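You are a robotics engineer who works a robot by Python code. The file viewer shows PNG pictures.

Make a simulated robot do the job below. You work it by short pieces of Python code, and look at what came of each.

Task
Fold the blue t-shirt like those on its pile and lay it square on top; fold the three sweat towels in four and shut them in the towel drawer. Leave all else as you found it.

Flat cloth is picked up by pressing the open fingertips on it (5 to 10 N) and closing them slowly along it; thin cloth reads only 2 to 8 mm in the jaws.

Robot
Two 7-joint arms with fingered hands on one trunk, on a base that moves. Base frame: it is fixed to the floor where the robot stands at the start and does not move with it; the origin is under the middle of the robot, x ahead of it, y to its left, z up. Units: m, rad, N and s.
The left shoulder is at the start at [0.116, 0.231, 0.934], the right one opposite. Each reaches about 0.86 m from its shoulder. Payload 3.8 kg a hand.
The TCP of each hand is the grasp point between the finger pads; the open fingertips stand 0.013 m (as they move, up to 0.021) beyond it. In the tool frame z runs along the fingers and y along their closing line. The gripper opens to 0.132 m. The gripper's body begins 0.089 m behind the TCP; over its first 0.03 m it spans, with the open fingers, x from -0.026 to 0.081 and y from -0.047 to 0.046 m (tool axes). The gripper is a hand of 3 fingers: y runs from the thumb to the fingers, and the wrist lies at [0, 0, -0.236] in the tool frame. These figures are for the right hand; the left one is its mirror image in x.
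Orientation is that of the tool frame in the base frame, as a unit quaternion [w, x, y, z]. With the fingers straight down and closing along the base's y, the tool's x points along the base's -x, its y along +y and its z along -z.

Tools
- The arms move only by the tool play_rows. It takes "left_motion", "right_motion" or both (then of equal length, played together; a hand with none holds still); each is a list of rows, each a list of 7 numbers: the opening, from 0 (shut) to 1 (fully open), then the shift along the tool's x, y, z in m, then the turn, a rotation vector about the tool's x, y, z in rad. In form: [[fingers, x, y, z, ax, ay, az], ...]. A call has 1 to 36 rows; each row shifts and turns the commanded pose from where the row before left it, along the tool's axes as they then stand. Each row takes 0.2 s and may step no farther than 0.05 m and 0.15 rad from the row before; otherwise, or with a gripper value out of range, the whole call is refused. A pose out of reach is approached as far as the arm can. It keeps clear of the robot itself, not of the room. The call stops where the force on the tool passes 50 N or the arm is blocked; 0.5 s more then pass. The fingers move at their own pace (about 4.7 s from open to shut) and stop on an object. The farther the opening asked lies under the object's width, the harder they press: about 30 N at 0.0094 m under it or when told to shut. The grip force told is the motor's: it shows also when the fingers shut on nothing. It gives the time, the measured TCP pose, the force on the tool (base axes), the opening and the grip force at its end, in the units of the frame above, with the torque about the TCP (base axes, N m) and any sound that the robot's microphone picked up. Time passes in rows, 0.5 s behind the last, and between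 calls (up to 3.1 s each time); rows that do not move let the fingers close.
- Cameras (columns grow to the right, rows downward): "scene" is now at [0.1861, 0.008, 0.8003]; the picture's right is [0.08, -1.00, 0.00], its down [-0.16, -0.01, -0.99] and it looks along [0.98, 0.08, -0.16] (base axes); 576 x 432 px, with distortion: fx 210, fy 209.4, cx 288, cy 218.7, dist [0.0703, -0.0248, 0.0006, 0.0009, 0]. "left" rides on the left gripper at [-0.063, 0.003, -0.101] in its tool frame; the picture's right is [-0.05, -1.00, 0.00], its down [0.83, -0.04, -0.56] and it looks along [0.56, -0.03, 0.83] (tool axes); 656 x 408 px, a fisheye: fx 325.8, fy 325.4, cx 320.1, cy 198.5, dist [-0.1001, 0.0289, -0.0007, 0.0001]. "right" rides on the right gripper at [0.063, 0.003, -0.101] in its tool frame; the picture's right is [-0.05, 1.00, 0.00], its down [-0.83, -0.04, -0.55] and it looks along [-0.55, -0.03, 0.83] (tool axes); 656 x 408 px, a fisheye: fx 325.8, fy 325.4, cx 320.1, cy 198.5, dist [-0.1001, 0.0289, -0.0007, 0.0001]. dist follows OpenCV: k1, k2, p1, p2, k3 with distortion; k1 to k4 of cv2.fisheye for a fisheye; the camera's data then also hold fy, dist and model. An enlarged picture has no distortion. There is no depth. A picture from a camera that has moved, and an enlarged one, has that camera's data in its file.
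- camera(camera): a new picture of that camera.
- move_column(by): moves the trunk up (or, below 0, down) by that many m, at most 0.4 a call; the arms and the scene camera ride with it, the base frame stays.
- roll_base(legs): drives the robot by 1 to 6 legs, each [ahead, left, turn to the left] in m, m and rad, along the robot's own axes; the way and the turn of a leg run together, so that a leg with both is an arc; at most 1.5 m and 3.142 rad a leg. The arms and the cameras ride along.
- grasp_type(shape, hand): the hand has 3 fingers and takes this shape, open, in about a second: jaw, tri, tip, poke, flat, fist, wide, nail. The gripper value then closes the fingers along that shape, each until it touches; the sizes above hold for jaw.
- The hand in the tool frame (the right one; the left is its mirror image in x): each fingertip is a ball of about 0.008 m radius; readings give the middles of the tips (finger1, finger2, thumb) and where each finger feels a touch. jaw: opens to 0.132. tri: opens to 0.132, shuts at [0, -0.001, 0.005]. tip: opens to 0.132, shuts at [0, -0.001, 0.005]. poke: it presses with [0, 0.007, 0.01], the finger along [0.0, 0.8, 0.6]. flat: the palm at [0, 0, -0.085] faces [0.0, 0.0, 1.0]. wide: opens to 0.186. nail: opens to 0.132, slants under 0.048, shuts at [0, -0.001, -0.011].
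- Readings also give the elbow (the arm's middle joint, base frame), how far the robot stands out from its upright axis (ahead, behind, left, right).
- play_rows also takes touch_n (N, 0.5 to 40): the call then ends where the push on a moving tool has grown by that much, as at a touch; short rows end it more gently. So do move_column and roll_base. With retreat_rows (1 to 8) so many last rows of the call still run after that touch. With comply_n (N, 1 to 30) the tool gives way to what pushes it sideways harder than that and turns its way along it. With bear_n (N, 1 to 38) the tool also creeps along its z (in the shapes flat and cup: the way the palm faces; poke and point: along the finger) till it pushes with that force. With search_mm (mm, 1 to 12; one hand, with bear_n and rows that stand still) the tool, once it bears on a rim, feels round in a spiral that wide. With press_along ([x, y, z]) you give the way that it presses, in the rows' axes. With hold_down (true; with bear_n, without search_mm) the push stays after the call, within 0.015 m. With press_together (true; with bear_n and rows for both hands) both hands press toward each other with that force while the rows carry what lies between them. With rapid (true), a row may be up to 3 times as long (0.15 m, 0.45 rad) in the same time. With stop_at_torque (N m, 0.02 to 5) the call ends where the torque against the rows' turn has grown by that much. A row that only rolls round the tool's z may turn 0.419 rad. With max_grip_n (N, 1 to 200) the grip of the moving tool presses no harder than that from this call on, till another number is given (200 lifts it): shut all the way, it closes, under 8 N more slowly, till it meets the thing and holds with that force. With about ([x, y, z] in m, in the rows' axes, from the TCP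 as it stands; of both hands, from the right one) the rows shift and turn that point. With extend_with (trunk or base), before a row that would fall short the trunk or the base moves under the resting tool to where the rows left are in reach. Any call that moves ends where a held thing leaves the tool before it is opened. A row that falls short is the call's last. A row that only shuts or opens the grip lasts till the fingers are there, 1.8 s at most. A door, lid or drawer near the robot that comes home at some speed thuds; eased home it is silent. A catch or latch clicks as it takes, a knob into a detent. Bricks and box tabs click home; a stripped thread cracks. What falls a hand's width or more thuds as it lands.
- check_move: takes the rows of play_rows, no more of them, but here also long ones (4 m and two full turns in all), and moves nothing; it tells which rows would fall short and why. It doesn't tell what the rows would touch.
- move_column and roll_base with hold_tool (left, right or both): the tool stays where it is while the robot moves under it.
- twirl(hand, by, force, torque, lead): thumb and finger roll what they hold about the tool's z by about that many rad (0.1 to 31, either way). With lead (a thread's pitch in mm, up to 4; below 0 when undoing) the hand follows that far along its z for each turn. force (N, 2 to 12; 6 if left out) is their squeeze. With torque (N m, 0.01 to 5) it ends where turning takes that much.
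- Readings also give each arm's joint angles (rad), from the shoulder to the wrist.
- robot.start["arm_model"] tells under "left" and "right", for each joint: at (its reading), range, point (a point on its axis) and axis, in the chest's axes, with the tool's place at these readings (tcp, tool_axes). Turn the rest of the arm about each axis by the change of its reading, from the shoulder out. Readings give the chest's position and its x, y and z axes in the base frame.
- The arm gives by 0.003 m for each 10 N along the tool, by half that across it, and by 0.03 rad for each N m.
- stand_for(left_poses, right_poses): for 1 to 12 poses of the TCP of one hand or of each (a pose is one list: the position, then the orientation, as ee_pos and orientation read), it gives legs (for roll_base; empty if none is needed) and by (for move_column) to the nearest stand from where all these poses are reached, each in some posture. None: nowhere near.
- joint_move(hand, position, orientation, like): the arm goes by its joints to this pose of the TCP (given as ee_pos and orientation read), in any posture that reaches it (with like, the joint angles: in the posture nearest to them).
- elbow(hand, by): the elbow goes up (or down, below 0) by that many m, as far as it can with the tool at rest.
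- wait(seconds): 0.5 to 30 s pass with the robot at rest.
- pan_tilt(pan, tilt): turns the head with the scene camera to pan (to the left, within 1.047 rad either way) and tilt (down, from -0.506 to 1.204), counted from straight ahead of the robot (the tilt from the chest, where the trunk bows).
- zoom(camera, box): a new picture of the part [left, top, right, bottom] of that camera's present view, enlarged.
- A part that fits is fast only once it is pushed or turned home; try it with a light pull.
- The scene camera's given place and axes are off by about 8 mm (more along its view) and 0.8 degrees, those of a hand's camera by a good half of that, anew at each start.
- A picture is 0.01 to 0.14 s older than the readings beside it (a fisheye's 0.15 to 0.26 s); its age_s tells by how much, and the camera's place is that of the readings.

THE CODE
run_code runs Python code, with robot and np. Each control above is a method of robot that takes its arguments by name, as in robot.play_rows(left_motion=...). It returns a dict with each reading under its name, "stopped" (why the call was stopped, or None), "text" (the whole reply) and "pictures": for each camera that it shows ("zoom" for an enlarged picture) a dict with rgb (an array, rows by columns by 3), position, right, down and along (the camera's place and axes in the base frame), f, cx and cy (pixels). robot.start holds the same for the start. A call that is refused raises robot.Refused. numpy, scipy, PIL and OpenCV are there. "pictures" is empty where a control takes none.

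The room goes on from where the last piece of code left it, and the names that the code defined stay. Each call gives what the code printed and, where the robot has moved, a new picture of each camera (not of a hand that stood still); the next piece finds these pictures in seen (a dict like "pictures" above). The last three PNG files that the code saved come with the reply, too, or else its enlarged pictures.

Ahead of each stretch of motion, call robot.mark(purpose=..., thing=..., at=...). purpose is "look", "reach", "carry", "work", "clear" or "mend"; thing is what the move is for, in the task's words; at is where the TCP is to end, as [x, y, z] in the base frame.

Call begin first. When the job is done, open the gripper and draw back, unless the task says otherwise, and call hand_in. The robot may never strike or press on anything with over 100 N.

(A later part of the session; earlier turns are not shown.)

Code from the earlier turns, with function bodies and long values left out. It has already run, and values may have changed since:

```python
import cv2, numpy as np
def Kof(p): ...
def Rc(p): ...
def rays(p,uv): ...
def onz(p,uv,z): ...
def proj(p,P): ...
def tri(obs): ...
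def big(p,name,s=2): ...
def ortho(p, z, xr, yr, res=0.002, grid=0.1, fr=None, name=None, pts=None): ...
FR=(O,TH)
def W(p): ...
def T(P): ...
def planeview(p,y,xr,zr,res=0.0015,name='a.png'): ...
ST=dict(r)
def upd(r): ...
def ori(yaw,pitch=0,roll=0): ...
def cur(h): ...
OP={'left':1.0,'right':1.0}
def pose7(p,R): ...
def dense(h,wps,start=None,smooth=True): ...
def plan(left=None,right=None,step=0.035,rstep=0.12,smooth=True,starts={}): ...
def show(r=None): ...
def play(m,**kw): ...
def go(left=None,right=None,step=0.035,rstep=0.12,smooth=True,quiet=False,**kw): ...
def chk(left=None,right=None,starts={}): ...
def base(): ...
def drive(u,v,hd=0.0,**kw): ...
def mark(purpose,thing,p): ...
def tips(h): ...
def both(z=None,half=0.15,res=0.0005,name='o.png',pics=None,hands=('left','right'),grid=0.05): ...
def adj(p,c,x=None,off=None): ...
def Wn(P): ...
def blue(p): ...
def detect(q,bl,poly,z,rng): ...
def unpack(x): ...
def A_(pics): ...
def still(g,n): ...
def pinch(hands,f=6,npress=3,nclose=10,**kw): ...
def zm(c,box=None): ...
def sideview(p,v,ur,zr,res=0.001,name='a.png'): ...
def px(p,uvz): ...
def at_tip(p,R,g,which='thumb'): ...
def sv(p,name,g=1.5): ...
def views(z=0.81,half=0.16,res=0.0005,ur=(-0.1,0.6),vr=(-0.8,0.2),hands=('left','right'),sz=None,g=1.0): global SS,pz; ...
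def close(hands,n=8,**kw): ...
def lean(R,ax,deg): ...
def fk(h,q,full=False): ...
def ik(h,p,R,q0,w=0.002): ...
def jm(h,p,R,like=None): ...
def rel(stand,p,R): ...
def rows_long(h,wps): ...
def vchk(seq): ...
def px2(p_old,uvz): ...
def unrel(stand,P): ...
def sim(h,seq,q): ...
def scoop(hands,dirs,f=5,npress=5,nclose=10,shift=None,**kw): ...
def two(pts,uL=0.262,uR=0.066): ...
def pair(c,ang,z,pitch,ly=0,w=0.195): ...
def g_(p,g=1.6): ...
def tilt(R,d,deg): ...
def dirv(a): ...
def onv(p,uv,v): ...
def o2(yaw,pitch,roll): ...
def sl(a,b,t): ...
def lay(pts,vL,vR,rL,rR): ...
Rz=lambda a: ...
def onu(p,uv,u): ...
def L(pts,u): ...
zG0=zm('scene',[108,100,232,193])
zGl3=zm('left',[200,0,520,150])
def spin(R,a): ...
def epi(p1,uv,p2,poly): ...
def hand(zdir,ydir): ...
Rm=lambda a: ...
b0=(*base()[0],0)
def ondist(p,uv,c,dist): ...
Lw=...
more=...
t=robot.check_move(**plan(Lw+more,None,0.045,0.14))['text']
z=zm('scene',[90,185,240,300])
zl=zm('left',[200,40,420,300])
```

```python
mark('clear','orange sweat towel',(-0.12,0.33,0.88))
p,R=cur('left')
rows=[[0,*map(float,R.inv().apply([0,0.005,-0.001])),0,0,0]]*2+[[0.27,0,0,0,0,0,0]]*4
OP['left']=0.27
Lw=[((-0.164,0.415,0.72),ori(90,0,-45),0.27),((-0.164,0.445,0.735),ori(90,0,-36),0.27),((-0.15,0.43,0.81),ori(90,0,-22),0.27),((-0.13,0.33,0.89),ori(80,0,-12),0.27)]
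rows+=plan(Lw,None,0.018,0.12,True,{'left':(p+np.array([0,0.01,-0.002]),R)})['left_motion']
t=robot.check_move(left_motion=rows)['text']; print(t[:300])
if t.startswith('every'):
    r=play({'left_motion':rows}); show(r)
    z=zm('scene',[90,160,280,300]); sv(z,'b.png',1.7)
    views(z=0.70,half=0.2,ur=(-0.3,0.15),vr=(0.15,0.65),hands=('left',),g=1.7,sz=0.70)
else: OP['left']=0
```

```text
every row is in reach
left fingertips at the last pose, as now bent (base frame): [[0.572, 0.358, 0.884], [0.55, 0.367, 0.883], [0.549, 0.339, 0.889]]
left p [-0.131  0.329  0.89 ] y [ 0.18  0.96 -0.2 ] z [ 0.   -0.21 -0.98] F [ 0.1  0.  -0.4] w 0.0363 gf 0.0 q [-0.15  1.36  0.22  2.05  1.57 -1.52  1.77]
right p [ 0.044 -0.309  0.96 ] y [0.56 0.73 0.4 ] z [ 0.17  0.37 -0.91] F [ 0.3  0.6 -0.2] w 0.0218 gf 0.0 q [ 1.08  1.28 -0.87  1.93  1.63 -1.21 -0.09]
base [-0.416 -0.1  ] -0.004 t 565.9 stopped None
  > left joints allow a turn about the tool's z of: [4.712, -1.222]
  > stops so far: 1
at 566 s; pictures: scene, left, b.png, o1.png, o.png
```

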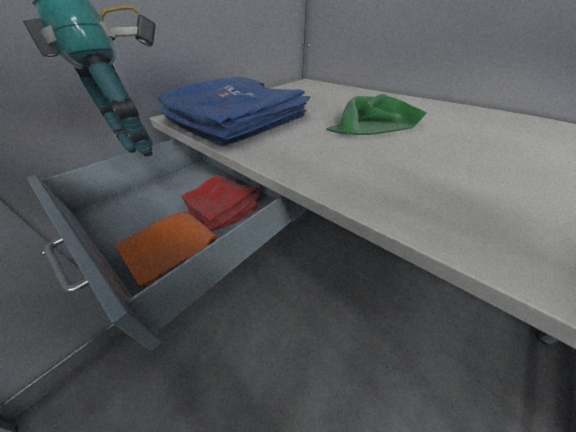

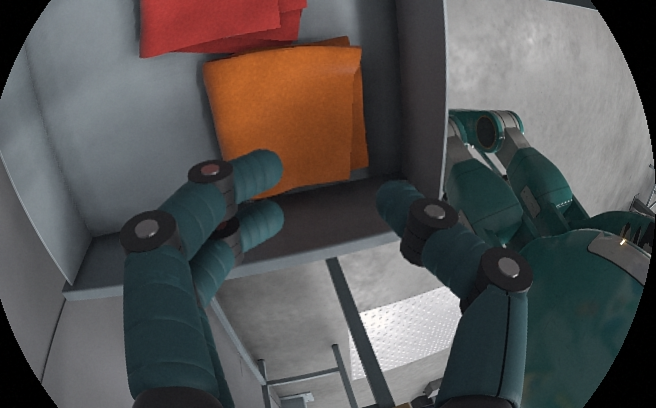

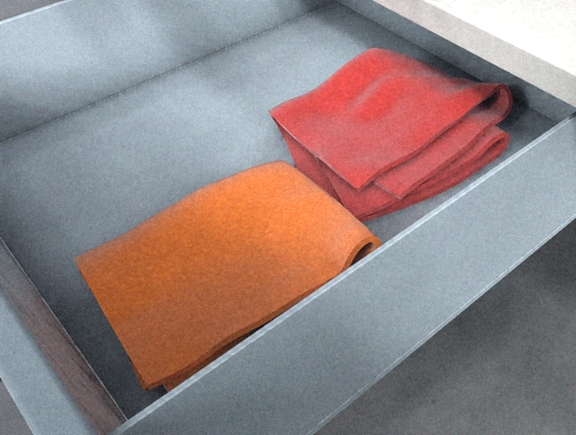

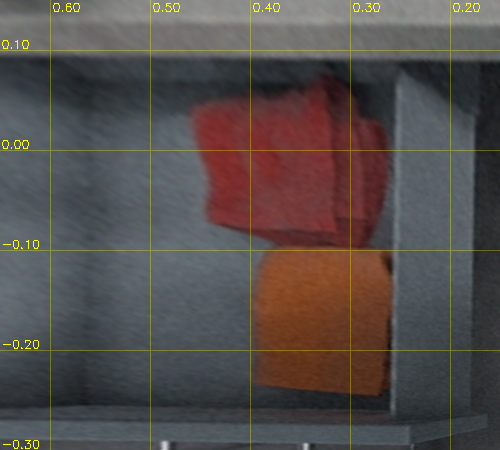

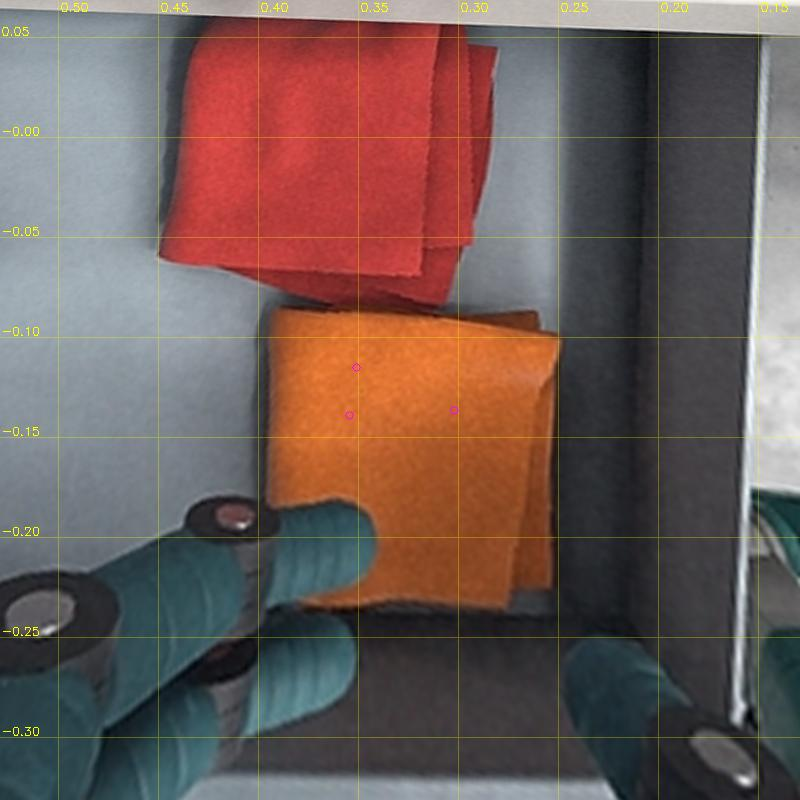

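```python
X,e=tri([(zG0,(28,357)),(zGl3,(55,307))]); print('A',np.round(T(X),3),e)
X,e=tri([(zG0,(533,149)),(zGl3,(503,466))]); print('B',np.round(T(X),3),e)
top=[(503,466),(508,420),(514,378),(510,355),(497,338),(480,305),(468,280)]
for uv in [(500,141),(470,132),(440,122),(400,115),(350,111),(312,110)]: print('top',epi(zG0,uv,zGl3,top))
ab=[(503,466),(430,461),(330,462),(250,459),(190,447),(130,425),(95,385),(55,307)]
for uv in [(524,185),(514,222),(480,243),(400,283),(300,318),(200,343),(110,360)]: print('AB',epi(zG0,uv,zGl3,ab))
ortho(zGl3,0.807,(0.25,0.58),(0.03,0.36),res=0.0005,fr=FR,name='o.png')
```

```text
A [0.294 0.267 0.802] [array([-3.8,  0.7]), array([3. , 1.4])]
B [0.478 0.074 0.832] [array([-0. ,  0.1]), array([0.1, 0. ])]
top (np.float64(0.4), array([0.48 , 0.092, 0.836]), array([506., 439.]))
top (np.float64(0.4), array([0.481, 0.108, 0.841]), array([509., 414.]))
top (np.float64(0.30000000000000004), array([0.482, 0.125, 0.846]), array([513., 387.]))
top (np.float64(0.0), array([0.479, 0.145, 0.85 ]), array([509., 353.]))
top (np.float64(0.5), array([0.467, 0.166, 0.856]), array([489., 322.]))
top (np.float64(0.0), array([0.461, 0.184, 0.858]), array([473., 290.]))
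AB (np.float64(0.9), array([0.466, 0.079, 0.816]), array([465., 463.]))
AB (np.float64(0.30000000000000004), array([0.452, 0.085, 0.8  ]), array([430., 461.]))
AB (np.float64(0.7000000000000001), array([0.429, 0.099, 0.798]), array([392., 461.]))
AB (np.float64(1.3), array([0.38 , 0.128, 0.797]), array([311., 461.]))
AB (np.float64(1.4000000000000001), array([0.335, 0.16 , 0.801]), array([229., 455.]))
AB (np.float64(0.30000000000000004), array([0.304, 0.193, 0.804]), array([157., 435.]))
AB (np.float64(1.0), array([0.29 , 0.227, 0.803]), array([100., 391.]))
at 566 s; pictures: o.png
```

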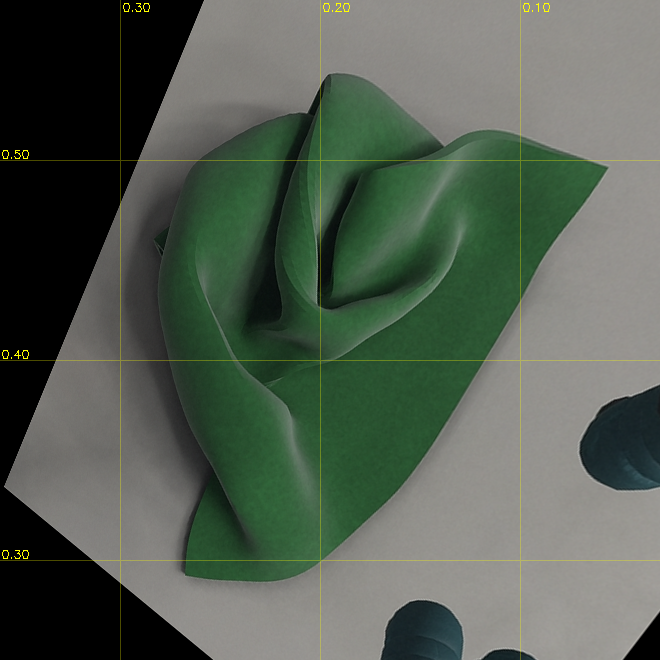

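```python
def leanR(az,ang,yaz):
    a=np.radians(az); s=np.sin(np.radians(ang))
    return hand([s*np.cos(a),s*np.sin(a),-np.cos(np.radians(ang))],[np.cos(np.radians(yaz)),np.sin(np.radians(yaz)),0])
RB=leanR(65,42,155); zB=RB.as_matrix()[:,2]; GB=np.array([0.470,0.10,0.826])-zB*0.004
for st in [(-0.20,-0.07,0),(-0.20,-0.06,8)]:
    print(st)
    seqR=[(b0,(0.12,-0.17,0.95),leanR(65,33,105)),(st,GB-zB*0.09,RB),(st,GB,RB),(st,(0.42,0.04,0.87),leanR(70,40,110)),(st,(0.31,-0.0,0.87),leanR(80,35,30))]
    seqL=[(b0,(-0.03,0.27,0.93),ori(40,5,-10)),(st,(0.29,0.25,0.93),ori(0,0,0)),(st,(0.30,0.247,0.815),ori(0,0,0))]
    sim('right',seqR,ST['right_joint angles']); sim('left',seqL,ST['left_joint angles'])
    print(vchk([(s,None,(p,R)) for s,p,R in seqR])[:250]); print(vchk([(s,(p,R),None) for s,p,R in seqL])[:250])
```

```text
(-0.2, -0.07, 0)
right [ 1.23  0.9  -0.98  1.66  1.48 -1.09 -0.98] err 0.000 0.00 elbow [-0.13 -0.51  1.13]
right [ 1.39  0.23 -0.99  0.72  1.52 -0.87 -2.15] err 0.000 0.00 elbow [ 0.13 -0.27  1.1 ]
right [ 1.45 -0.07 -1.1   0.19  1.81 -0.66 -2.48] err 0.024 0.09 elbow [ 0.1  -0.17  1.1 ]
right [ 1.55 -0.04 -1.02  0.03  1.89 -1.01 -1.97] err 0.012 0.06 elbow [ 0.11 -0.18  1.13]
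right [ 1.55 -0.02 -1.03  0.03  1.86 -1.38 -0.29] err 0.049 0.28 elbow [ 0.12 -0.18  1.13]
left [ 0.44  1.24 -0.13  1.97  1.45 -1.68  1.29] err 0.000 0.00 elbow [-0.31  0.44  1.09]
left [ 0.97  0.97 -0.54  1.58  1.23 -1.86  0.61] err 0.000 0.00 elbow [0.04 0.39 1.09]
left [ 0.86  0.87 -0.64  1.44  1.09 -1.64  0.52] err 0.000 0.00 elbow [0.03 0.37 1.04]
right hand would fall short: row 3, 4 (row 3: the arm is stretched; short by 0.055 m and 0.0 rad; another posture of the arm reaches the last pose; with extend_with the robot looks for a place from which the rows are in reach)
every row is in reach
(-0.2, -0.06, 8)
right [ 1.23  0.9  -0.98  1.66  1.48 -1.09 -0.98] err 0.000 0.00 elbow [-0.13 -0.51  1.13]
right [ 1.29  0.51 -1.03  1.05  1.46 -0.83 -1.93] err 0.000 0.00 elbow [ 0.16 -0.31  1.09]
right [ 1.4   0.07 -0.89  0.21  1.65 -0.76 -2.49] err 0.002 0.01 elbow [ 0.14 -0.17  1.09]
right [ 1.21  0.49 -0.95  1.07  1.41 -0.9  -1.29] err 0.000 0.00 elbow [ 0.16 -0.31  1.07]
right [ 0.96  0.6  -0.75  1.59  1.21 -1.2   0.6 ] err 0.000 0.00 elbow [ 0.12 -0.38  1.02]
left [ 0.44  1.24 -0.13  1.97  1.45 -1.68  1.29] err 0.000 0.00 elbow [-0.31  0.44  1.09]
left [ 1.13  0.78 -0.65  1.43  1.17 -1.86  0.54] err 0.000 0.00 elbow [0.03 0.38 1.09]
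left [ 1.02  0.68 -0.75  1.26  1.05 -1.63  0.46] err 0.000 0.00 elbow [0.02 0.36 1.05]
right hand would fall short: row 3 (row 3: the arm is stretched; short by 0.004 m and 0.0 rad; another posture of the arm reaches the last pose; with extend_with the robot looks for a place from which the rows are in reach)
every row is in reach
at 566 s; pictures: scene
```

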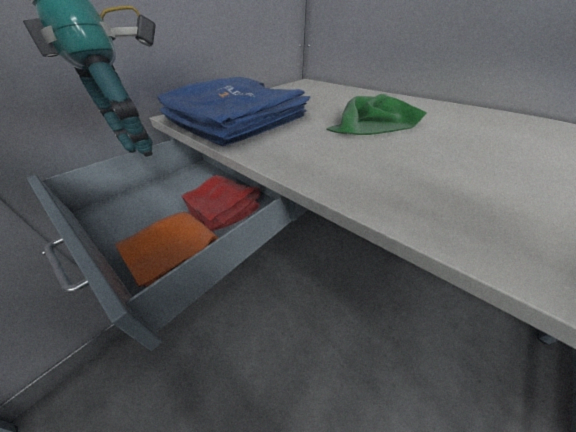

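```python
RB=leanR(58,49,150); zB=RB.as_matrix()[:,2]; GB=np.array([0.470,0.10,0.826])-zB*0.004
st=(-0.205,-0.075,13)
seqR=[(b0,(0.12,-0.17,0.95),leanR(60,35,105)),(st,GB-zB*0.09,RB),(st,GB,RB),(st,(0.42,0.04,0.87),leanR(70,40,110)),(st,(0.31,-0.0,0.87),leanR(80,35,30))]
seqL=[(b0,(-0.03,0.2,0.93),ori(40,5,-10)),(st,(0.29,0.25,0.93),ori(0,0,0)),(st,(0.30,0.247,0.815),ori(0,0,0))]
sim('right',seqR,ST['right_joint angles']); sim('left',seqL,ST['left_joint angles'])
print(vchk([(s,None,(p,R)) for s,p,R in seqR])[:250]); print(vchk([(s,(p,R),None) for s,p,R in seqL])[:250])
print(rel(st,GB-zB*0.10,RB)[0],rel(st,(0.28,0.25,0.93),ori(0))[0])
zt=zm('left',[400,60,656,408]); sv(zt,'a.png',1.8)
print(np.round(T(zt['position']),3))
```

```text
right [ 1.21  0.93 -0.99  1.72  1.42 -1.03 -0.94] err 0.000 0.00 elbow [-0.13 -0.52  1.13]
right [ 1.2   0.69 -1.13  1.33  1.19 -0.6  -1.48] err 0.000 0.00 elbow [ 0.17 -0.36  1.09]
right [ 1.22  0.35 -1.05  0.77  1.4  -0.53 -1.92] err 0.000 0.00 elbow [ 0.16 -0.25  1.06]
right [ 1.22  0.61 -1.04  1.15  1.46 -0.83 -1.19] err 0.000 0.00 elbow [ 0.18 -0.33  1.08]
right [ 1.    0.74 -0.87  1.64  1.27 -1.07  0.71] err 0.000 0.00 elbow [ 0.15 -0.4   1.05]
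left [ 0.57  1.12 -0.24  2.08  1.38 -1.75  1.49] err 0.000 0.00 elbow [-0.27  0.42  1.06]
left [ 1.23  0.68 -0.72  1.26  1.15 -1.82  0.44] err 0.000 0.00 elbow [0.01 0.35 1.1 ]
left [ 1.13  0.57 -0.8   1.08  1.05 -1.59  0.35] err 0.000 0.00 elbow [0.01 0.32 1.06]
every row is in reach
every row is in reach
[ 0.2259 -0.1391  0.8942] [0.131  0.1057 0.93  ]
[-0.064  0.343  0.988]
at 566 s; pictures: scene, a.png
```

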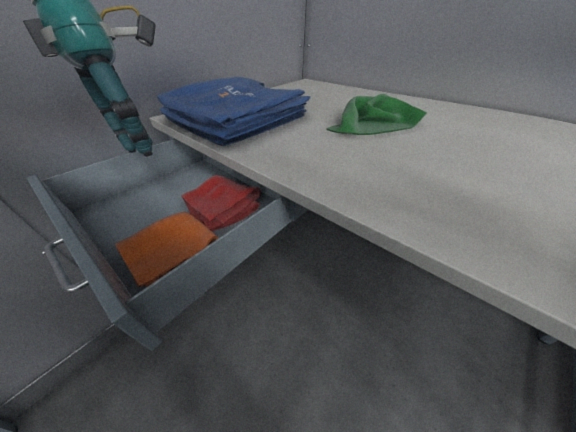

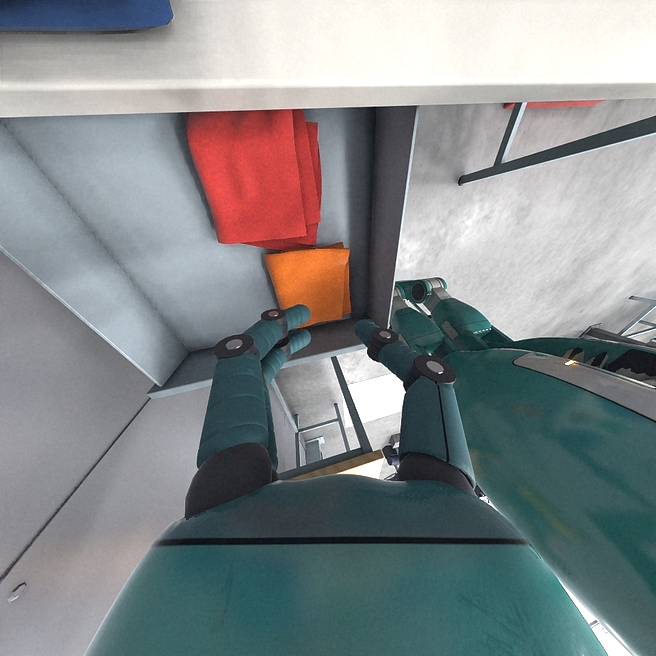

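```python
pl=A_(robot.camera(camera='left')['pictures'])['left']
for uv in [(470,255),(490,270),(455,215)]:
    print(uv,[np.round(onu(pl,uv,uu),3) for uu in (-0.36,-0.42)])
pLr,RLr=rel(st,(0.28,0.25,0.93),ori(0,0,0)); pRr,RRr=rel(st,GB-zB*0.10,RB)
Lw=[((-0.02,0.22,0.925),ori(35,3,-8),0.22),(pLr,RLr,0.22)]
Rw=[((0.13,-0.22,0.94),leanR(55,37,95),0.32),(pRr,RRr,0.32)]
print(robot.check_move(**plan(Lw,Rw,0.045,0.14))['text'][:200])
```

```text
(470, 255) [array([-0.36 ,  0.131,  0.747]), array([-0.42 ,  0.088,  0.699])]
(490, 270) [array([-0.36 ,  0.121,  0.784]), array([-0.42 ,  0.075,  0.742])]
(455, 215) [array([-0.36 ,  0.106,  0.662]), array([-0.42 ,  0.058,  0.596])]
every row is in reach
left fingertips at the last pose, as now bent (base frame): [[0.764, 0.043, 0.924], [0.776, 0.064, 0.924], [0.723, 0.079, 0.925]]
right fingertips at the last pose, as now bent (
at 566 s; pictures: scene
```

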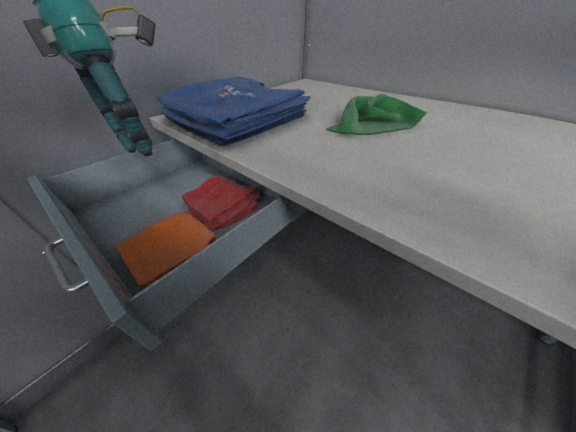

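```python
mark('reach','green sweat towel',GB)
r=go(Lw,Rw,step=0.04,rstep=0.14,quiet=True)
r=upd(robot.pan_tilt(pan=0.0,tilt=0.7))
r=drive(st[0],st[1],np.radians(st[2]))
gs=zm('scene',[110,100,350,280]); sv(gs,'a.png',1.5)
gr=zm('right',[130,0,530,340]); sv(gr,'b.png',1.2)
gl=zm('left',[130,0,560,360]); sv(gl,'c.png',1.5)
```

```text
left p [0.283 0.251 0.93 ] y [ 1. -0. -0.] z [-0. -0. -1.] F [ 0.1 -0.1 -0.3] w 0.0281 gf 0.0 q [ 1.25  0.74 -0.81  1.32  1.25 -1.77  0.48]
right p [0.431 0.032 0.895] y [-0.85  0.52 -0.02] z [ 0.41  0.64 -0.66] F [-0.4  0.8  0.1] w 0.0417 gf 0.1 q [ 1.17  0.71 -1.06  1.38  1.15 -0.65 -1.48]
base [-0.208 -0.075] 0.228 t 572.7 stopped None
  > stops so far: 1
at 573 s; pictures: scene, right, left, a.png, b.png, c.png
```

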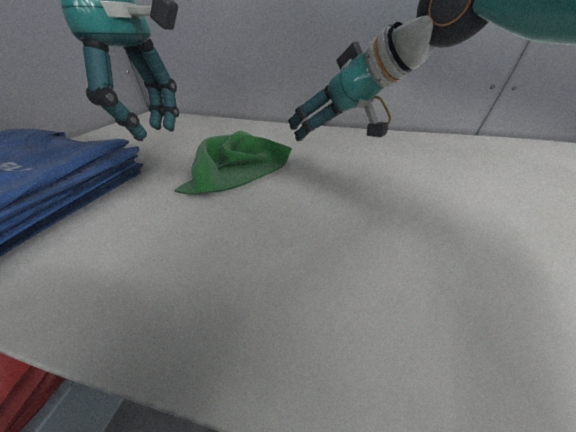

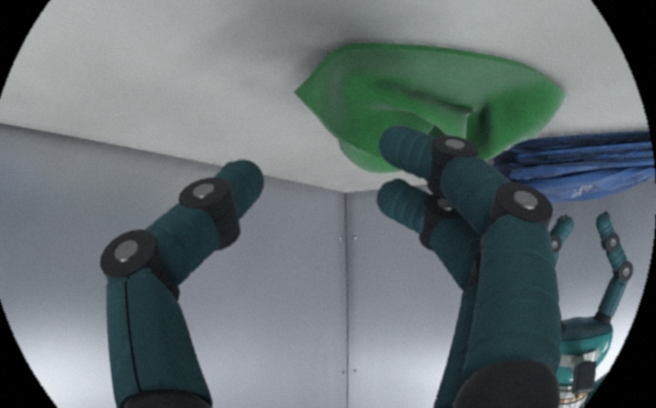

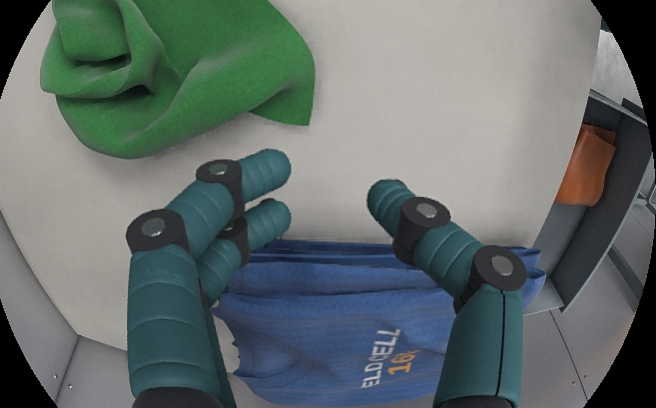

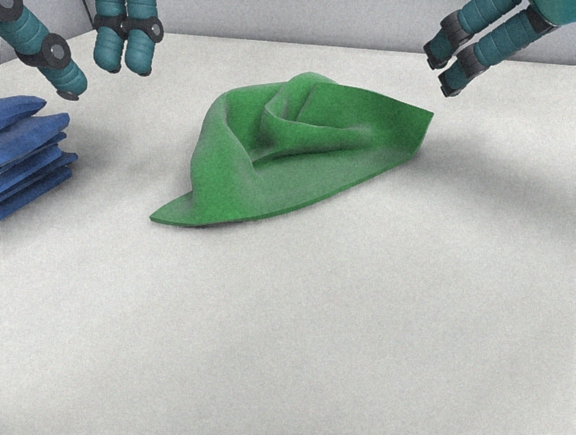

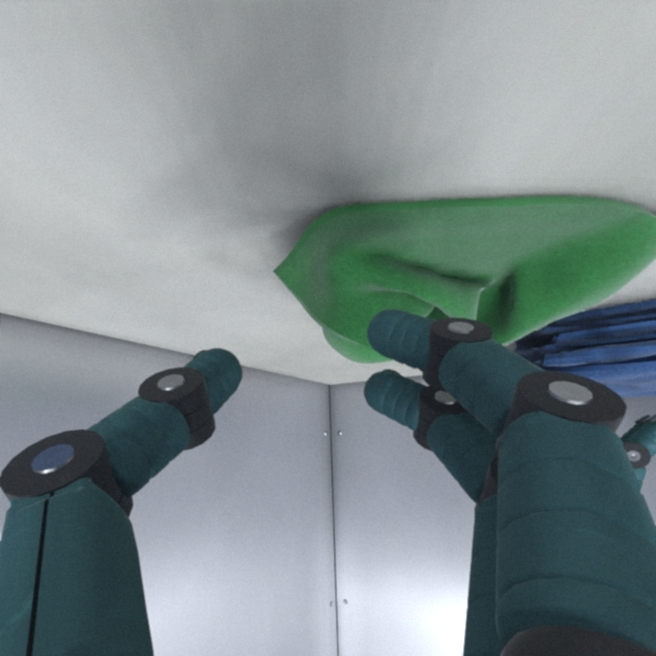

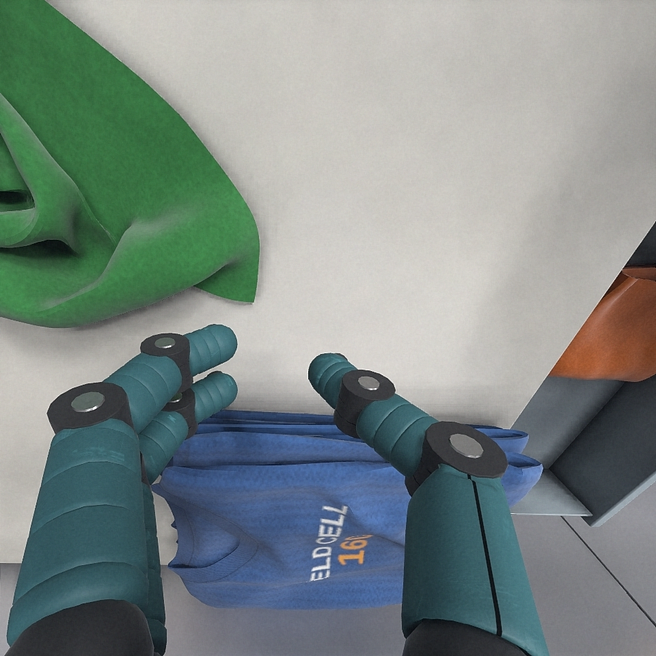

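```python
X,e=tri([(gs,(433,113)),(gr,(275,271))]); print('B',np.round(T(X),3),e)
X,e=tri([(gs,(418,150)),(gr,(325,209))]); print('K',np.round(T(X),3),e)
X,e=tri([(gs,(151,217)),(gl,(254,302))]); print('A',np.round(T(X),3),e)
for uv in [(410,104),(385,95)]: print('top',epi(gs,uv,gr,[(275,271),(300,305),(325,328),(360,345)]))
ortho(gl,0.807,(0.25,0.42),(0.15,0.32),res=0.0003,grid=0.02,fr=FR,name='o.png')
```

```text
B [0.471 0.072 0.833] [array([0.6, 3. ]), array([-0.2,  5.5])]
K [0.444 0.079 0.806] [array([1.6, 3.9]), array([0. , 8.6])]
A [0.295 0.267 0.803] [array([-2.5, -0.1]), array([-1.2, -2. ])]
top (np.float64(0.1), array([0.468, 0.094, 0.844]), array([303., 307.]))
top (np.float64(0.0), array([0.466, 0.118, 0.851]), array([326., 329.]))
at 573 s; pictures: o.png
```

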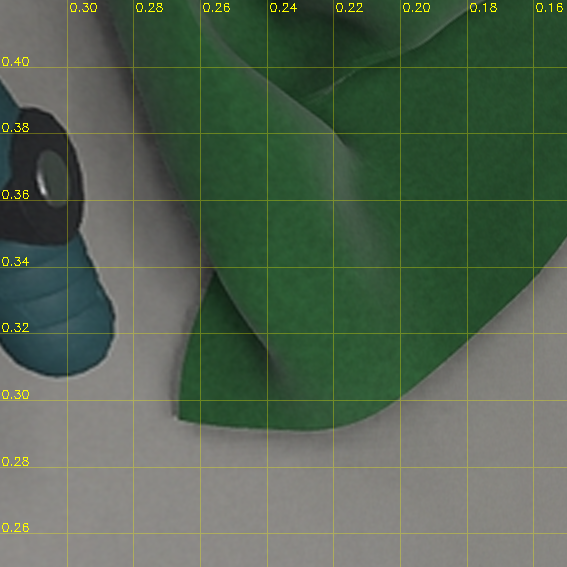

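```python
GB=np.array([0.463,0.096,0.8275])-zB*0.004
Rw=[((0.452,0.048,0.852),RB,0.32),((0.461,0.075,0.835),RB,0.32),(GB,RB,0.32)]
t=robot.check_move(**plan(None,Rw,0.045,0.14))['text']; print(t[:200])
if t.startswith('every'):
    r=go(None,Rw,step=0.016); print(tips('right'))
    gs=zm('scene',[230,105,360,200]); sv(gs,'a.png',1.5)
    gr=zm('right',[180,20,480,300]); sv(gr,'b.png',1.3)
```

```text
every row is in reach
right fingertips at the last pose, as now bent (base frame): [[1.037, -0.019, 0.817], [1.049, -0.008, 0.835], [1.084, -0.058, 0.827]]
left p [0.284 0.252 0.929] y [ 1. -0. -0.] z [-0. -0. -1.] F [ 0.  -0.1 -0.1] w 0.0281 gf 0.0 q [ 1.25  0.74 -0.81  1.32  1.25 -1.77  0.48]
right p [0.461 0.094 0.83 ] y [-0.86  0.51 -0.01] z [ 0.39  0.64 -0.66] F [-0.4  0.9 -0.4] w 0.0417 gf 0.1 q [ 1.21  0.39 -1.06  0.87  1.34 -0.54 -1.84]
base [-0.207 -0.075] 0.228 t 574.5 stopped None
  > right joints allow a turn about the tool's z of: [5.76, -1.222]
  > stops so far: 1
[[0.4349 0.1054 0.8178]
 [0.4419 0.1186 0.8353]
 [0.4903 0.0811 0.8266]]
at 574 s; pictures: scene, right, a.png, b.png
```

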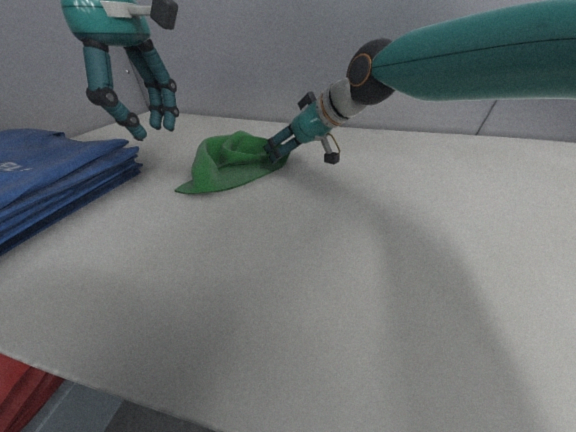

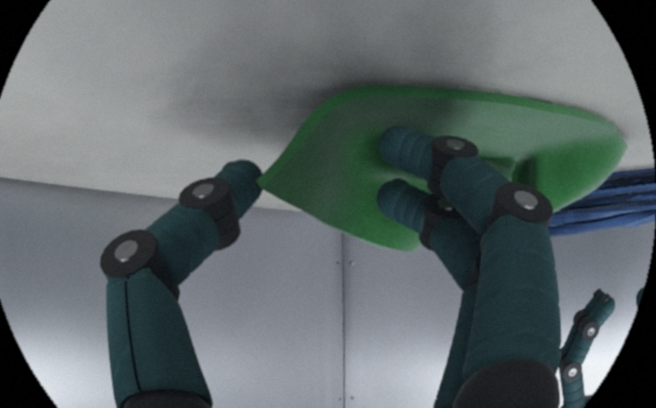

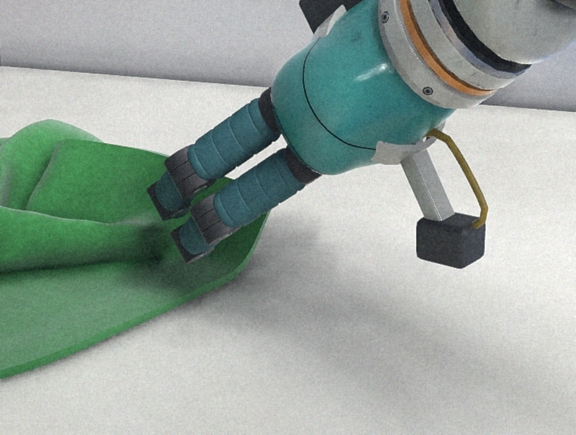

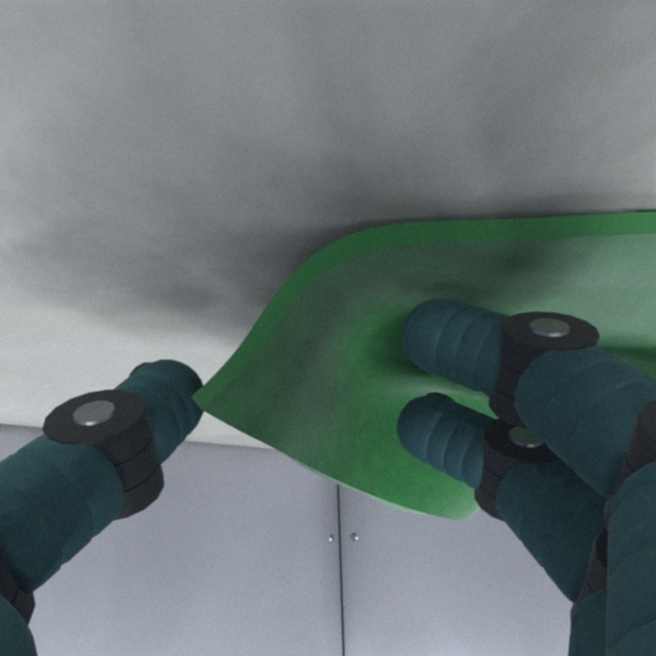

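```python
r=close(['right'],9,max_grip_n=14)
gs=zm('scene',[230,105,360,200]); sv(gs,'a.png',1.5)
gr=zm('right',[180,20,480,300]); sv(gr,'b.png',1.3)
```

```text
left p [0.284 0.252 0.929] y [ 1. -0. -0.] z [-0. -0. -1.] F [ 0.  -0.1 -0.1] w 0.0281 gf 0.1 q [ 1.25  0.75 -0.81  1.32  1.25 -1.77  0.48]
right p [0.461 0.094 0.83 ] y [-0.86  0.51 -0.01] z [ 0.39  0.64 -0.66] F [-0.3  0.7 -0.2] w 0.0074 gf 13.9 q [ 1.21  0.39 -1.07  0.87  1.34 -0.54 -1.84]
base [-0.207 -0.075] 0.228 t 578.5 stopped None
  > left_mean force: [-0.04, -0.17, -0.11]
  > right_mean force: [0.01, 0.87, -0.2]
  > right joints allow a turn about the tool's z of: [5.76, -1.222]
  > stops so far: 1
at 579 s; pictures: scene, right, a.png, b.png
```

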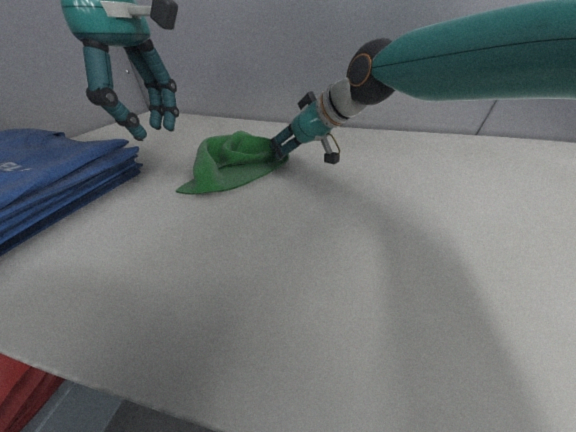

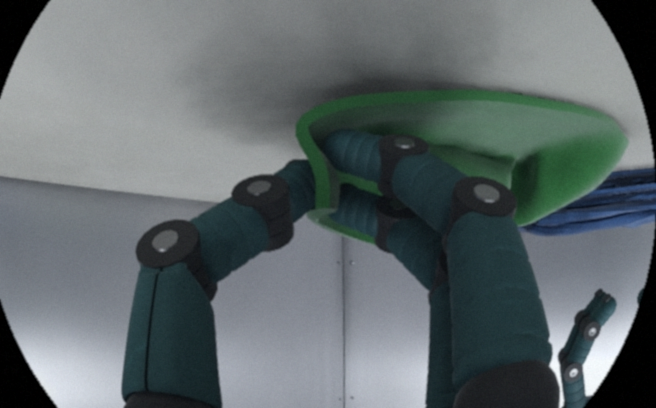

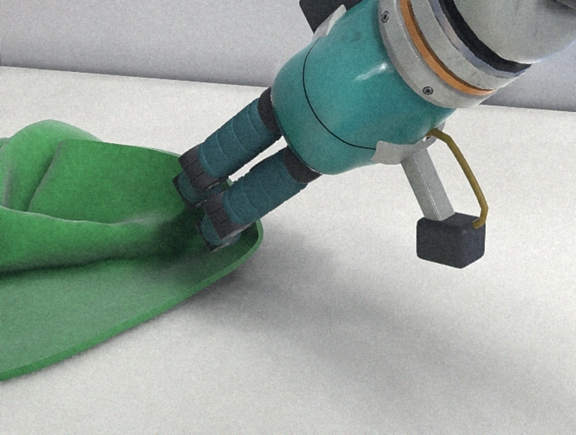

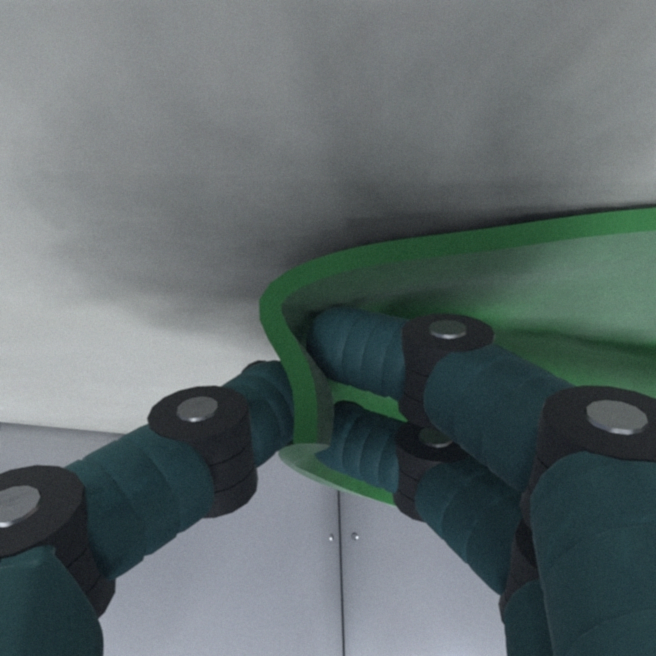

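```python
Rw=[((0.44,0.07,0.856),leanR(62,46,120),0),((0.385,0.02,0.865),leanR(72,42,70),0),((0.30,-0.003,0.86),leanR(82,38,12),0)]
t=robot.check_move(**plan(None,Rw,0.045,0.14))['text']; print(t[:200])
if t.startswith('every'):
    mark('work','green sweat towel',Rw[-1][0])
    r=go(None,Rw,step=0.016,rstep=0.13)
    gs=zm('scene',[140,100,420,280]); sv(gs,'a.png',1.5)
    gl=zm('left',[130,0,560,360]); sv(gl,'c.png',1.5)
    ortho(gl,0.807,(0.22,0.42),(0.13,0.33),res=0.0003,grid=0.02,fr=FR,name='o.png')
```

```text
every row is in reach
right fingertips at the last pose, as now bent (base frame): [[0.888, -0.075, 0.865], [0.887, -0.095, 0.851], [0.872, -0.083, 0.857]]
left p [0.284 0.252 0.929] y [ 1. -0. -0.] z [-0. -0. -1.] F [0.1 0.  0. ] w 0.0281 gf 0.0 q [ 1.25  0.75 -0.81  1.32  1.25 -1.77  0.48]
right p [ 0.3   -0.002  0.86 ] y [0.98 0.08 0.17] z [ 0.09  0.61 -0.79] F [ 0.   1.  -0.1] w 0.0051 gf 13.5 q [ 0.89  0.71 -0.76  1.68  1.24 -1.08  0.95]
base [-0.207 -0.075] 0.228 t 583.3 stopped None
  > right joints allow a turn about the tool's z of: [2.793, -4.014]
  > stops so far: 1
at 583 s; pictures: scene, right, a.png, c.png, o.png
```

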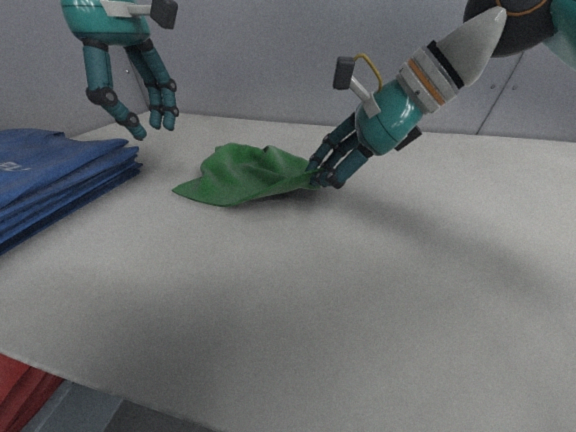

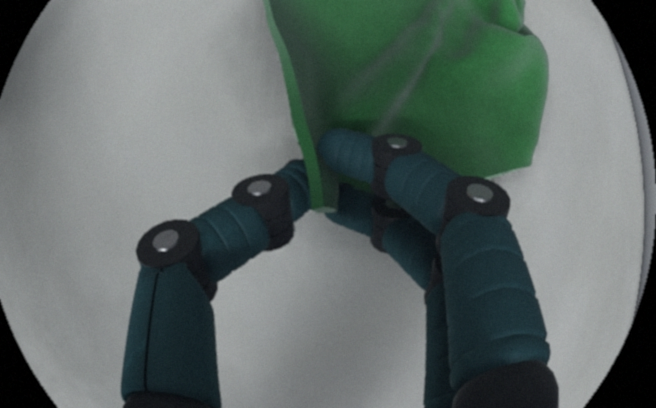

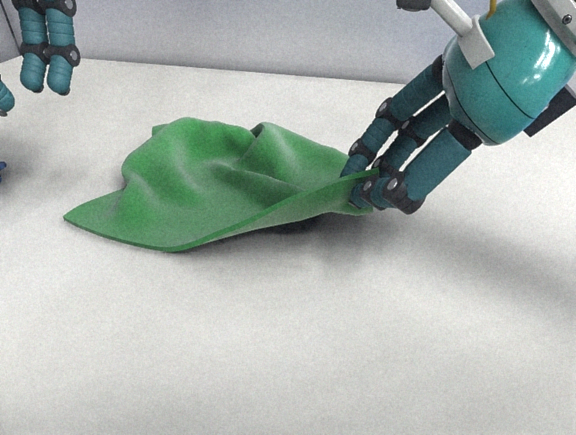

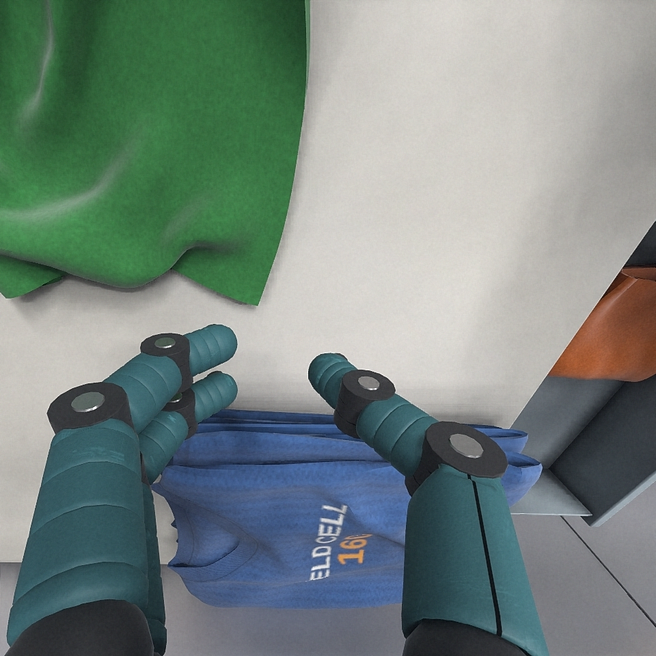

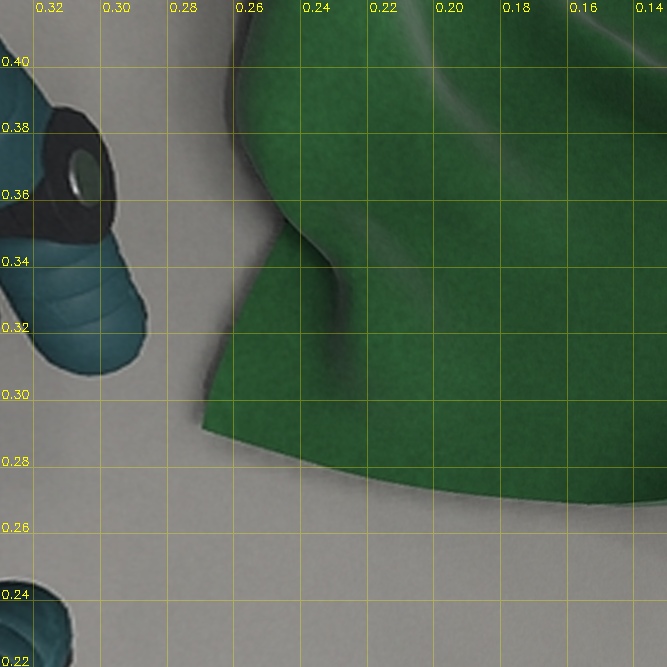

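```python
Rg=ori(-15,0,0)
mark('reach','green sweat towel',(0.295,0.246,0.816))
r=go([((0.293,0.247,0.87),ori(-12,0,0),0.22),((0.295,0.246,0.826),Rg,0.22)],None,step=0.022,quiet=True); print(ST['left_wrist_force'],tips('left'))
r=scoop(['left'],[(0.966,-0.26,0)],f=6.5,npress=5,nclose=9,shift=0.004,max_grip_n=14)
print(tips('left'))
gl=zm('left',[200,40,460,300]); sv(gl,'c.png',1.6)
gs=zm('scene',[130,120,270,225]); sv(gs,'a.png',1.5)
```

```text
[0.0, 0.0, -0.1] [[0.3137 0.2281 0.8197]
 [0.3191 0.251  0.8198]
 [0.2718 0.2528 0.8214]]
left p [0.299 0.244 0.817] y [ 0.97 -0.26  0.  ] z [ 0. -0. -1.] F [-0.4  0.6  6.6] w 0.009 gf 14.2 q [ 1.16  0.62 -0.9   1.13  1.14 -1.55  0.14]
right p [ 0.299 -0.002  0.86 ] y [0.98 0.08 0.17] z [ 0.09  0.61 -0.79] F [-0.3  0.7 -0.3] w 0.0047 gf 14.3 q [ 0.89  0.71 -0.76  1.68  1.24 -1.08  0.95]
base [-0.207 -0.075] 0.228 t 589.4 stopped None
  > left_mean force: [-0.04, 0.56, 6.4]
  > right_mean force: [0.02, 0.75, -0.18]
  > left joints allow a turn about the tool's z of: [3.142, -3.665]
  > stops so far: 1
[[0.3033 0.2305 0.8142]
 [0.31   0.2535 0.8138]
 [0.2896 0.2467 0.8144]]
at 589 s; pictures: scene, left, c.png, a.png
```

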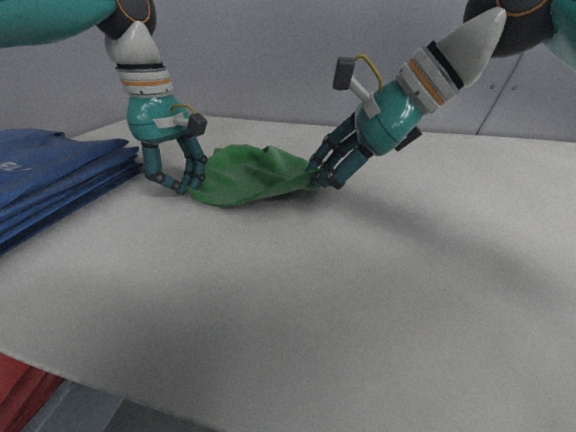

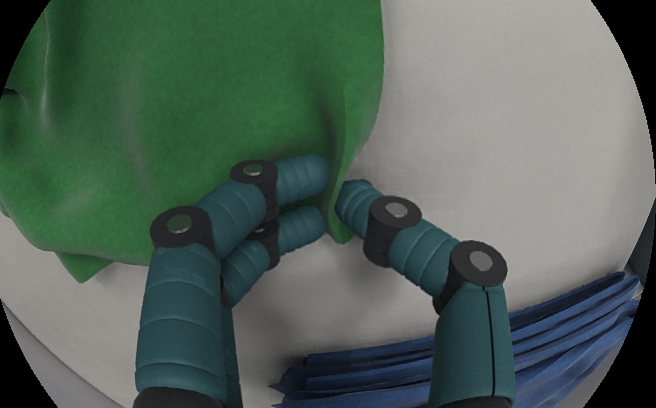

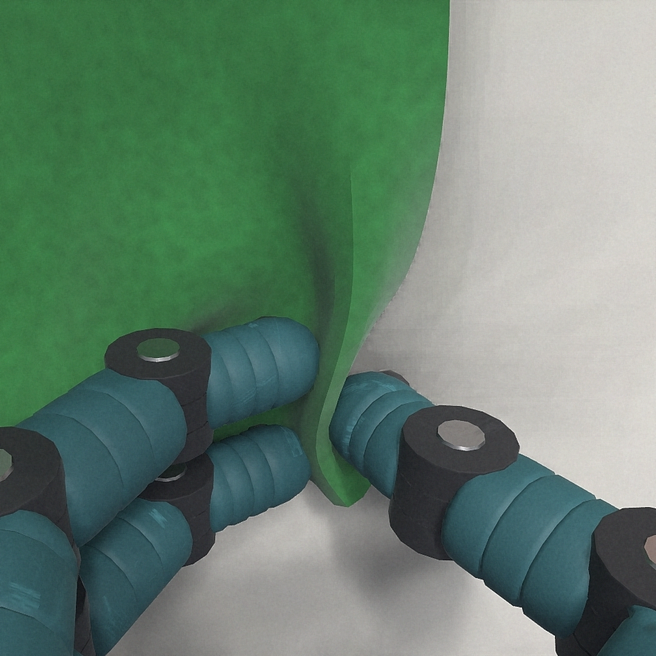

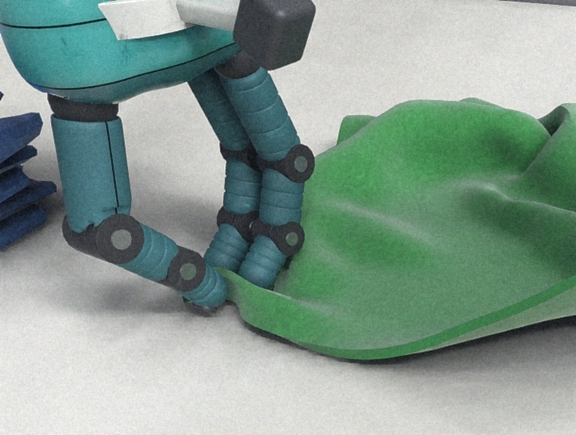

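```python
bb,aa=base(); Rb=Rz(np.degrees(aa))
def inb(x,y,zz): return np.array([bb[0],bb[1],0])+Rb.apply([x,y,zz])
Lw=[((0.297,0.235,0.875),o2(-10,4,-5),0),(inb(0.535,0.18,0.98),Rz(6)*o2(0,14,-16),0),(inb(0.50,0.144,1.11),Rb*o2(0,24,-24),0)]
Rw=[((0.305,-0.011,0.885),Rz(6)*o2(0,10,36),0),(inb(0.53,-0.067,0.98),Rz(10)*o2(0,16,35),0),(inb(0.50,-0.103,1.11),Rb*o2(0,24,35),0)]
print([round(float(np.linalg.norm(np.array(a[0])-b[0])),3) for a,b in zip(Lw,Rw)])
t=robot.check_move(**plan(Lw,Rw,0.045,0.14))['text']; print(t[:200])
if t.startswith('every'):
    mark('work','green sweat towel',Lw[-1][0])
    r=go(Lw,Rw,step=0.022)
```

```text
[0.246, 0.247, 0.247]
every row is in reach
left fingertips at the last pose, as now bent (base frame): [[0.883, 0.09, 1.112], [0.888, 0.111, 1.103], [0.869, 0.101, 1.1]]
right fingertips at the last pose, as now bent (bas
left p [0.247 0.178 1.107] y [0.89 0.2  0.4 ] z [ 0.45 -0.31 -0.84] F [-0.1 -0.1 -0.3] w 0.0082 gf 14.1 q [ 1.16  0.95 -0.41  1.93  1.41 -1.62  0.95]
right p [ 0.303 -0.062  1.109] y [0.89 0.21 0.4 ] z [ 0.19  0.63 -0.75] F [-0.2  0.1 -0.3] w 0.0047 gf 14.4 q [ 1.16  1.   -0.5   1.91  1.54 -1.36  0.92]
base [-0.207 -0.075] 0.228 t 592.7 stopped None
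  > left joints allow a turn about the tool's z of: [3.84, -2.094]
  > right joints allow a turn about the tool's z of: [2.094, -3.84]
  > stops so far: 1
at 593 s; pictures: scene, right, left
```

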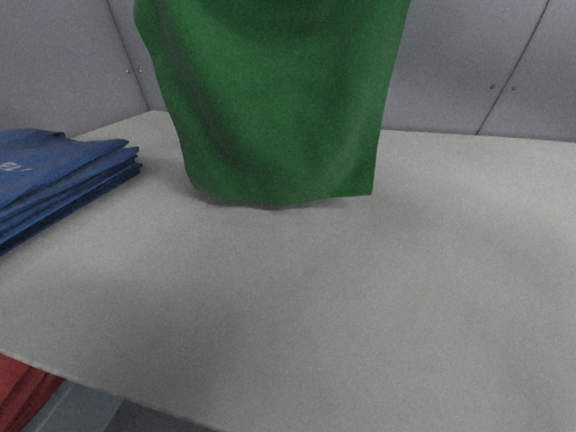

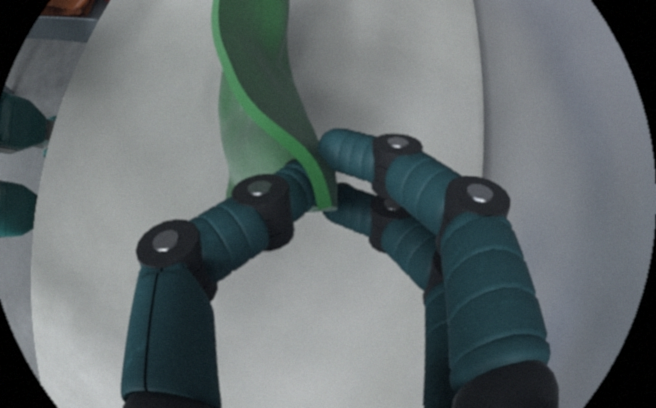

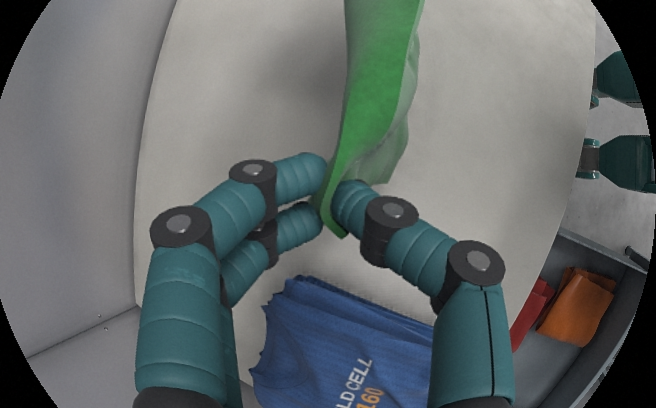

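```python
mark('work','green sweat towel',(-0.01,0.035,1.105))
r=drive(-0.42,-0.10,0.0)
vL,vR=0.034,-0.224
Lw=[((-0.01,vL,1.108),o2(0,20,-28),0)]; Rw=[((-0.01,vR,1.108),o2(0,20,38),0)]
t=robot.check_move(**plan(Lw,Rw,0.045,0.14))['text']; print(t[:200])
if t.startswith('every'):
    r=go(Lw,Rw,step=0.02)
    gl=zm('left',[230,60,460,290]); sv(gl,'c.png',1.6)
    gr=zm('right',[200,60,430,290]); sv(gr,'b.png',1.3)
```

```text
left p [0.08  0.045 1.106] y [ 0.92 -0.01  0.4 ] z [ 0.37 -0.41 -0.84] F [ 0.1 -0.1 -0.3] w 0.0082 gf 13.8 q [ 1.16  0.95 -0.41  1.92  1.41 -1.62  0.95]
right p [ 0.081 -0.202  1.109] y [0.92 0.   0.4 ] z [ 0.33  0.57 -0.75] F [-0.1  0.8 -0.6] w 0.0047 gf 13.7 q [ 1.16  1.   -0.5   1.91  1.54 -1.37  0.92]
base [-0.416 -0.095] 0.001 t 595.0 stopped None
  > stops so far: 1
every row is in reach
left fingertips at the last pose, as now bent (base frame): [[0.593, 0.021, 1.114], [0.603, 0.04, 1.103], [0.582, 0.036, 1.103]]
right fingertips at the last pose, as now bent (b
left p [-0.01   0.034  1.108] y [0.94 0.   0.34] z [ 0.3  -0.47 -0.83] F [ 0.3  0.2 -0.3] w 0.0082 gf 13.8 q [ 1.06  1.01 -0.3   2.2   1.56 -1.64  1.17]
right p [-0.011 -0.224  1.108] y [ 0.94 -0.    0.34] z [ 0.27  0.62 -0.74] F [-0.1  1.  -0.4] w 0.0047 gf 14.0 q [ 0.97  1.17 -0.33  2.19  1.69 -1.34  1.04]
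base [-0.416 -0.095] 0.001 t 596.7 stopped None
  > left joints allow a turn about the tool's z of: [4.014, -1.745]
  > right joints allow a turn about the tool's z of: [1.92, -4.014]
  > stops so far: 1
at 597 s; pictures: scene, right, left, c.png, b.png
```

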